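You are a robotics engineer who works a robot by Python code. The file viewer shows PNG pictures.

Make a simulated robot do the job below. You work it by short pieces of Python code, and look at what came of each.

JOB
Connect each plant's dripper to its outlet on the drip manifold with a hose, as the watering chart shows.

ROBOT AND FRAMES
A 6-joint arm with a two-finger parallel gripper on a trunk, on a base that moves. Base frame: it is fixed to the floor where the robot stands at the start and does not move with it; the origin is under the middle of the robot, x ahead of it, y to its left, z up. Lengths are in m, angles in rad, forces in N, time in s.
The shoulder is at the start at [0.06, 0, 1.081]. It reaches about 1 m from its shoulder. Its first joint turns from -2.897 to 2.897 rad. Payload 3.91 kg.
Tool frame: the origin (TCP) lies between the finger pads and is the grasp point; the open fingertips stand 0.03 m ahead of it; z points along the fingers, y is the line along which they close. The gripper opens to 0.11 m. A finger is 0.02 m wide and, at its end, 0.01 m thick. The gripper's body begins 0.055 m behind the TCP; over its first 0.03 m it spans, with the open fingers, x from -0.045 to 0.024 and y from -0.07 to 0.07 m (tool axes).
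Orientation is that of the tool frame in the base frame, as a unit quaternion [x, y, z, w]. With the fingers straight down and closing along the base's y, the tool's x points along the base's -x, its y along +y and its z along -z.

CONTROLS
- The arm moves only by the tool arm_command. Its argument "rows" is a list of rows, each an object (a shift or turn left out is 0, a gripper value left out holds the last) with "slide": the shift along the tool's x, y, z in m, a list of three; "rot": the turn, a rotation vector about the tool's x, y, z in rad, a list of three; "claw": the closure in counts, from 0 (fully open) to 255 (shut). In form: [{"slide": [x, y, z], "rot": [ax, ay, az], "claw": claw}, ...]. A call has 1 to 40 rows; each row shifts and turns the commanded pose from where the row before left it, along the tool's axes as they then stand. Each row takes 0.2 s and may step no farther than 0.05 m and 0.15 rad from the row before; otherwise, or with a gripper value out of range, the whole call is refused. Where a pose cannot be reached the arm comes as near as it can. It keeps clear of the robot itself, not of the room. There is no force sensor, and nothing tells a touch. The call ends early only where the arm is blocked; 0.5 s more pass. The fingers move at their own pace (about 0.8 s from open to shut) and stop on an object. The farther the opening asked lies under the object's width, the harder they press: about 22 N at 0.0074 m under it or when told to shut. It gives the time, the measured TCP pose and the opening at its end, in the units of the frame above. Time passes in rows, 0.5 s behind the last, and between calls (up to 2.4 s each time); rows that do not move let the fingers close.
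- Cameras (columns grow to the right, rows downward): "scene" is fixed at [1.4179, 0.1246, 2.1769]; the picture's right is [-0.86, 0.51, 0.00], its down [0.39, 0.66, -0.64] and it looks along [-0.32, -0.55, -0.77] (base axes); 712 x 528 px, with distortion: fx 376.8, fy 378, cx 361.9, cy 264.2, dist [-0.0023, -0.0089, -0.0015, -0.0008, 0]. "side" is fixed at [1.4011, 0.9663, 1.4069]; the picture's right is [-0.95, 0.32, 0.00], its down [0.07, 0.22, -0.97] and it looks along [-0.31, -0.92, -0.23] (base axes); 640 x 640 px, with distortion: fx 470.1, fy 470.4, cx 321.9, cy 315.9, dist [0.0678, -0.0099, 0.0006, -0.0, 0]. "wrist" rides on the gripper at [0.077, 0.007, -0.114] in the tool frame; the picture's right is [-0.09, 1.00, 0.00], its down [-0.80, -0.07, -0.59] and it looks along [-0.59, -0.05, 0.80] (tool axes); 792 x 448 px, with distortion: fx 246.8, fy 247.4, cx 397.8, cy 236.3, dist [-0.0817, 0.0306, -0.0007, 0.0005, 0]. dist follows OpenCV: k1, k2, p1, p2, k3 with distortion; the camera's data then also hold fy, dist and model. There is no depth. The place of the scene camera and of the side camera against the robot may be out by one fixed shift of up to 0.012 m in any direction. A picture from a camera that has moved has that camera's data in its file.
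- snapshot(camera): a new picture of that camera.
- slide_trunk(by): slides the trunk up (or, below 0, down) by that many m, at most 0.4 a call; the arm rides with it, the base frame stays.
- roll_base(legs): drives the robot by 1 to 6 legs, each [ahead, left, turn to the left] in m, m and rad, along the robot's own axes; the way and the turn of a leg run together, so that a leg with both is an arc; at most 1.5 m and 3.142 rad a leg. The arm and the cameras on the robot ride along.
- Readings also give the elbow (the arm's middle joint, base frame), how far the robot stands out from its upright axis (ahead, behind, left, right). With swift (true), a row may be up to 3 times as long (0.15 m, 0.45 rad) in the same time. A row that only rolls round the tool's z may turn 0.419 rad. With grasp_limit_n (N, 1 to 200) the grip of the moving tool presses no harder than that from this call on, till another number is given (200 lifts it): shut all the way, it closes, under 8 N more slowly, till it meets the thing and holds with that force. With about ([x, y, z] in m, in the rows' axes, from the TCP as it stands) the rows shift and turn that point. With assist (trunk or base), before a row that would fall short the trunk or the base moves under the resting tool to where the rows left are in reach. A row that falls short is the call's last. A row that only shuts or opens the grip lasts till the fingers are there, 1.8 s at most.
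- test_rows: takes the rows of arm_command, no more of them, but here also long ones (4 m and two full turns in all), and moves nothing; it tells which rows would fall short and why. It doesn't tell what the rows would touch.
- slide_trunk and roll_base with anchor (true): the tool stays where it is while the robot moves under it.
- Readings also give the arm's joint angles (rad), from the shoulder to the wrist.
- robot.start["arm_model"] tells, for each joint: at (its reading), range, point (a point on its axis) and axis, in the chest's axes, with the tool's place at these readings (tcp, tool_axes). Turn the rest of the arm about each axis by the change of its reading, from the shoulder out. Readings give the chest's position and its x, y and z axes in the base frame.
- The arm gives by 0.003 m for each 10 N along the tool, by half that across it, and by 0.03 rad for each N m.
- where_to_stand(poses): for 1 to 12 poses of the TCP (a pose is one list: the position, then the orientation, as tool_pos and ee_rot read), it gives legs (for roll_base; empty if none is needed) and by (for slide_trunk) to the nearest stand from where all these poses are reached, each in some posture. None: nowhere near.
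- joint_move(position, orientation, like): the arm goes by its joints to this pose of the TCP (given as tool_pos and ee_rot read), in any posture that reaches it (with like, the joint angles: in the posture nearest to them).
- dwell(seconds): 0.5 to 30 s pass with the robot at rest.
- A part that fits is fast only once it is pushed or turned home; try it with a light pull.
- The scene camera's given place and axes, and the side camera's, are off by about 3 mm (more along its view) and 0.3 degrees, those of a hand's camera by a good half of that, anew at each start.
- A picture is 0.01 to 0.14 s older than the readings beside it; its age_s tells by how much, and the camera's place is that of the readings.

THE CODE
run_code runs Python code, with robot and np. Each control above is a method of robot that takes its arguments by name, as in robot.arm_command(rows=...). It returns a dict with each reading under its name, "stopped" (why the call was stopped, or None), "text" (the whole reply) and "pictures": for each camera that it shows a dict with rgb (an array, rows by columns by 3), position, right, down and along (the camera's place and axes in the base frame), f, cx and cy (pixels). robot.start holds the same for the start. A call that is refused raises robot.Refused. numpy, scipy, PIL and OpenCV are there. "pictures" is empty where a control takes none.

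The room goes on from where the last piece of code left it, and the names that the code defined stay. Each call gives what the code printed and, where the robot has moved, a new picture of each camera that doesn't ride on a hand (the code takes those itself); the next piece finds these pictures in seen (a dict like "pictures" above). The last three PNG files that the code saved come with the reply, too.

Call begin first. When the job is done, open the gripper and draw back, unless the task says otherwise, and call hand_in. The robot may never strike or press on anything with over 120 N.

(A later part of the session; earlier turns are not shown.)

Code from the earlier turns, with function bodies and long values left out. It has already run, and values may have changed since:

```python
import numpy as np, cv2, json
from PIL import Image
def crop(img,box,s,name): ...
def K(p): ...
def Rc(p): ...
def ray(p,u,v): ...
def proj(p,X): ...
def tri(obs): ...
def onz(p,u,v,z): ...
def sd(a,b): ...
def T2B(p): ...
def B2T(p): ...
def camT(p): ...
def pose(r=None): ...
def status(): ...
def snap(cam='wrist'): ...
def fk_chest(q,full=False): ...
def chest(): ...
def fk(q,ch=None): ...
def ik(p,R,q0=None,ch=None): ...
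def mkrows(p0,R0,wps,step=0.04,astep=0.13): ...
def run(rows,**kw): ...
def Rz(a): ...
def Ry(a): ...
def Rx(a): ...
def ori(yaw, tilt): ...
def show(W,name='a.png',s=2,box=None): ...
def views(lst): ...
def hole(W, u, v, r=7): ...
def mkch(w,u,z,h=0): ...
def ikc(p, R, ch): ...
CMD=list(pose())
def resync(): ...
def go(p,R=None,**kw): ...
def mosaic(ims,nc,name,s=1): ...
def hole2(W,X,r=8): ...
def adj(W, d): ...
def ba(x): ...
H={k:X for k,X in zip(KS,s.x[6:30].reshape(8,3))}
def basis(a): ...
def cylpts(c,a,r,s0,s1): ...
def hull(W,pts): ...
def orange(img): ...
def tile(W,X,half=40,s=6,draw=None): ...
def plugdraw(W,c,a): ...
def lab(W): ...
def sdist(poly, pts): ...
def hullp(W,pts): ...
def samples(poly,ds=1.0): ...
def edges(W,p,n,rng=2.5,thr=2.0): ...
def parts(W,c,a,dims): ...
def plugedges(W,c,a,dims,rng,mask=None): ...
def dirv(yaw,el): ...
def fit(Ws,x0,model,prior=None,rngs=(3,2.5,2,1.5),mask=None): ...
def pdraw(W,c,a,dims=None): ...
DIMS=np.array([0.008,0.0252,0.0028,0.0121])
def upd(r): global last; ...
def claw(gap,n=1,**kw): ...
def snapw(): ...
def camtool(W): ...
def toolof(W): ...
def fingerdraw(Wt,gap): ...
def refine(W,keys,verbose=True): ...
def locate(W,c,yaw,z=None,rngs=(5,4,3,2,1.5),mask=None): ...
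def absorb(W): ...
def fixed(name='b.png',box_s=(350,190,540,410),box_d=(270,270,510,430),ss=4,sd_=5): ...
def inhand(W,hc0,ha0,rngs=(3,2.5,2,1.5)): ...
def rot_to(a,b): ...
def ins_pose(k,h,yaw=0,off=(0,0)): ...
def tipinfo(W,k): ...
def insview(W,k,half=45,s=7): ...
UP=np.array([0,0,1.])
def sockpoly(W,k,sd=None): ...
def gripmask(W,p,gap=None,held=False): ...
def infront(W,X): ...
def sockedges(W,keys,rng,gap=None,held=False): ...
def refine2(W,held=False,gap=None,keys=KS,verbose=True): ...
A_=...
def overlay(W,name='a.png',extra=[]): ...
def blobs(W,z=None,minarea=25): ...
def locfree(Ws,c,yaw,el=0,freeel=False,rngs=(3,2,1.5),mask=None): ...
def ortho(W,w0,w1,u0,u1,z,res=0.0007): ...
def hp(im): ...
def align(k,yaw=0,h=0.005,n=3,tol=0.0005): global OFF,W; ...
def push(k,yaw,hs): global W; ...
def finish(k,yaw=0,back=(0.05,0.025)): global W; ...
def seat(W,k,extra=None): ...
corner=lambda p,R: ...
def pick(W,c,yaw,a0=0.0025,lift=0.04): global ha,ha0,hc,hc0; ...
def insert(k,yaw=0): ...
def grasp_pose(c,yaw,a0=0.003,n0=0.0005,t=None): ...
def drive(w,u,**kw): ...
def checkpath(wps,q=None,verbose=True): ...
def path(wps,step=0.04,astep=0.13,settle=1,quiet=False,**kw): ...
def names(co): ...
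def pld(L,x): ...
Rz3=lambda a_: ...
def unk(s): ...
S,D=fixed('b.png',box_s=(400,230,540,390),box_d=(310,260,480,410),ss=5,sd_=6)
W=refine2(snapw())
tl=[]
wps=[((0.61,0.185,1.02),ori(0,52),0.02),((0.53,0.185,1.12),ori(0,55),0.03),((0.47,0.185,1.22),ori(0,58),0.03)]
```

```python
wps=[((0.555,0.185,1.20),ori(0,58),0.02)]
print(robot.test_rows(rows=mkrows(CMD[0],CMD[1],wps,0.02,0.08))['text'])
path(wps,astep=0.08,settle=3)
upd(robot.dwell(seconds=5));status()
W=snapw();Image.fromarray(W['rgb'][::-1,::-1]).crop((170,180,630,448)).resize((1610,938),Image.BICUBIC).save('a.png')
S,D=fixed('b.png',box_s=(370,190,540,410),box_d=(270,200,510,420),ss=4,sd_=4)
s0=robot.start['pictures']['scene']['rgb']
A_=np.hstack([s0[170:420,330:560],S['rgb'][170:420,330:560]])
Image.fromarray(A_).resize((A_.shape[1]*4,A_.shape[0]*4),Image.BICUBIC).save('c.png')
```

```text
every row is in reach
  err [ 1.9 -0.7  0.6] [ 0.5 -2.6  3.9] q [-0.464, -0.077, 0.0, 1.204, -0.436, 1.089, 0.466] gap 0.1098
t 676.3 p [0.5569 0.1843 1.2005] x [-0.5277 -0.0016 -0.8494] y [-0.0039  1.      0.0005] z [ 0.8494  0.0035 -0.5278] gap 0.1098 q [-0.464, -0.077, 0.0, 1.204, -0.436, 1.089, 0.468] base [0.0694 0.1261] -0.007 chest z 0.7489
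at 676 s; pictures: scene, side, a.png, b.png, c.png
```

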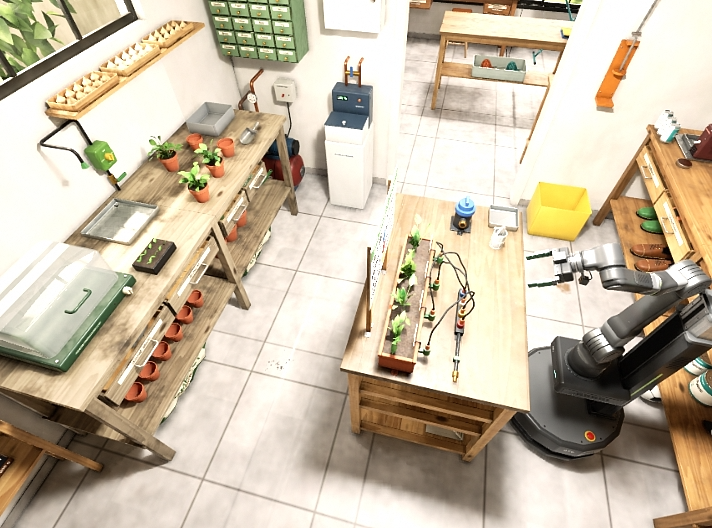

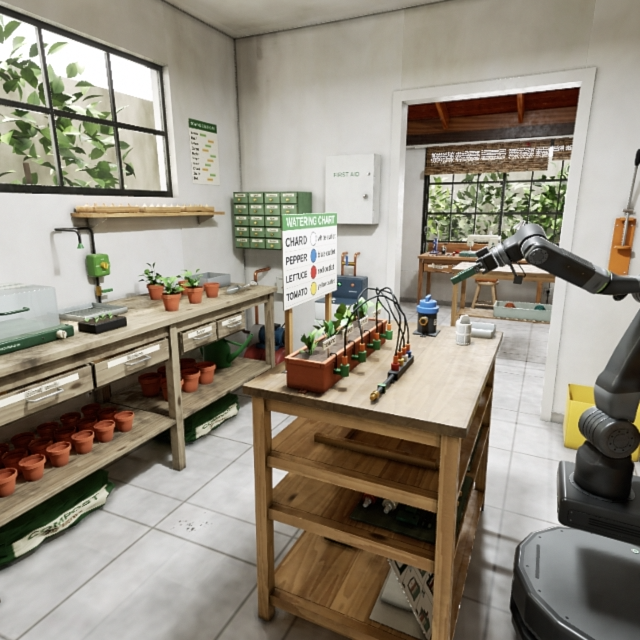

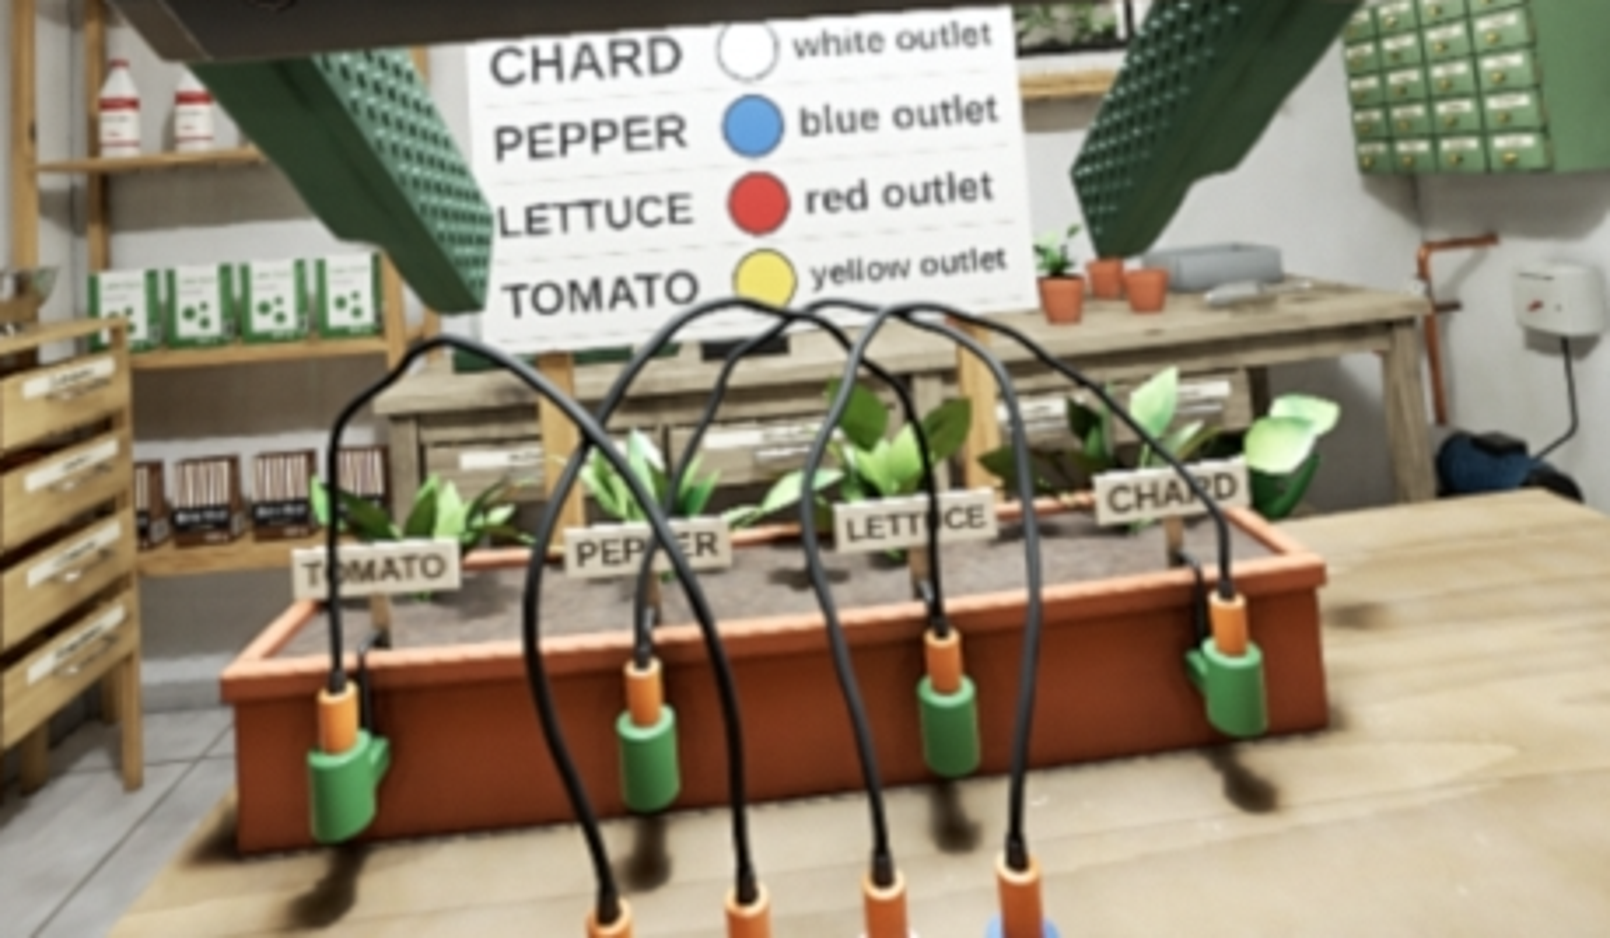

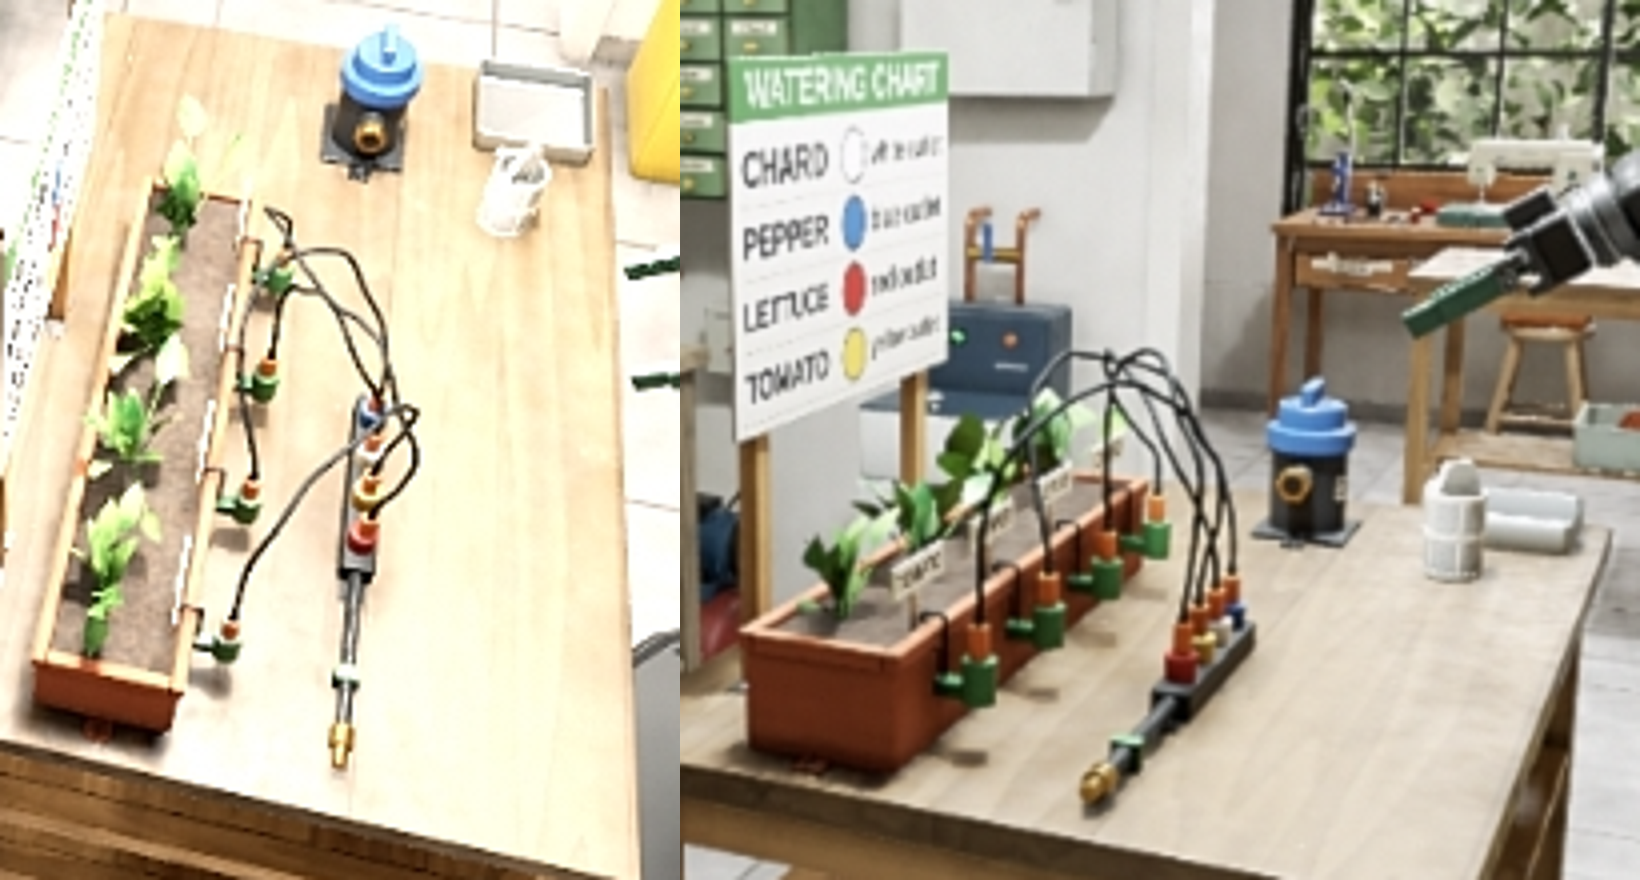

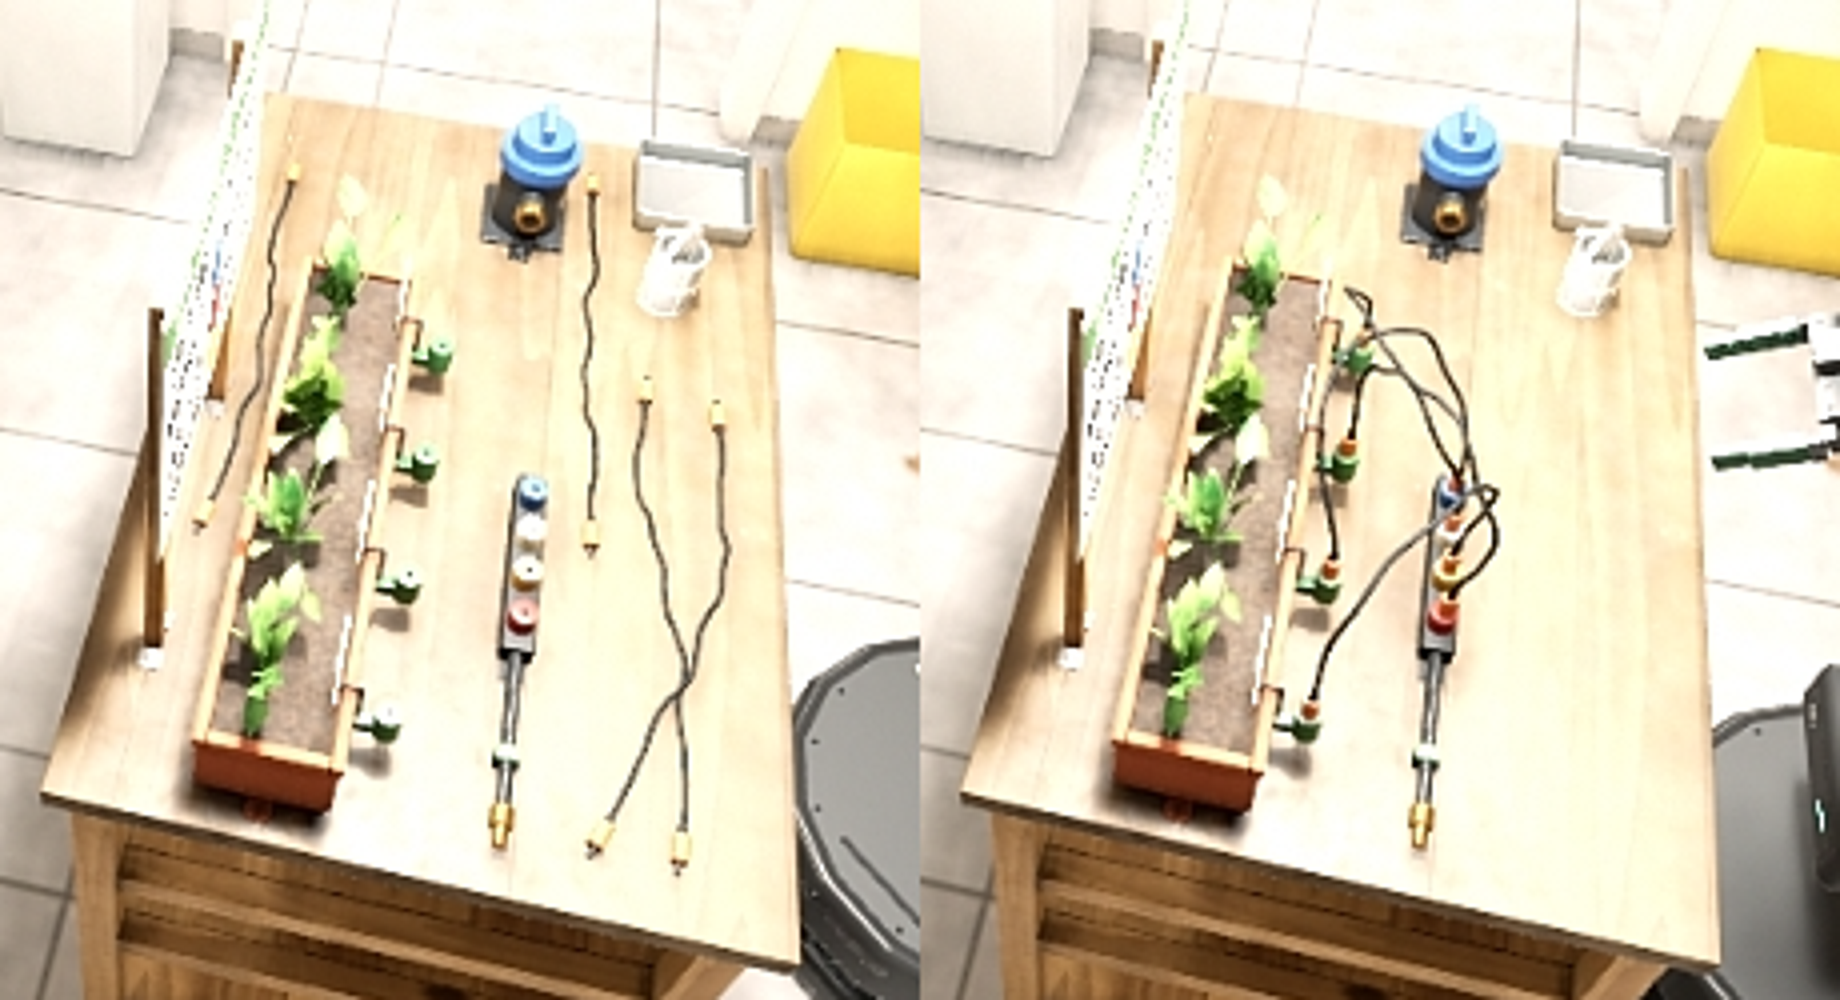

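Request:
hand_in()

```text
Handed in.
```

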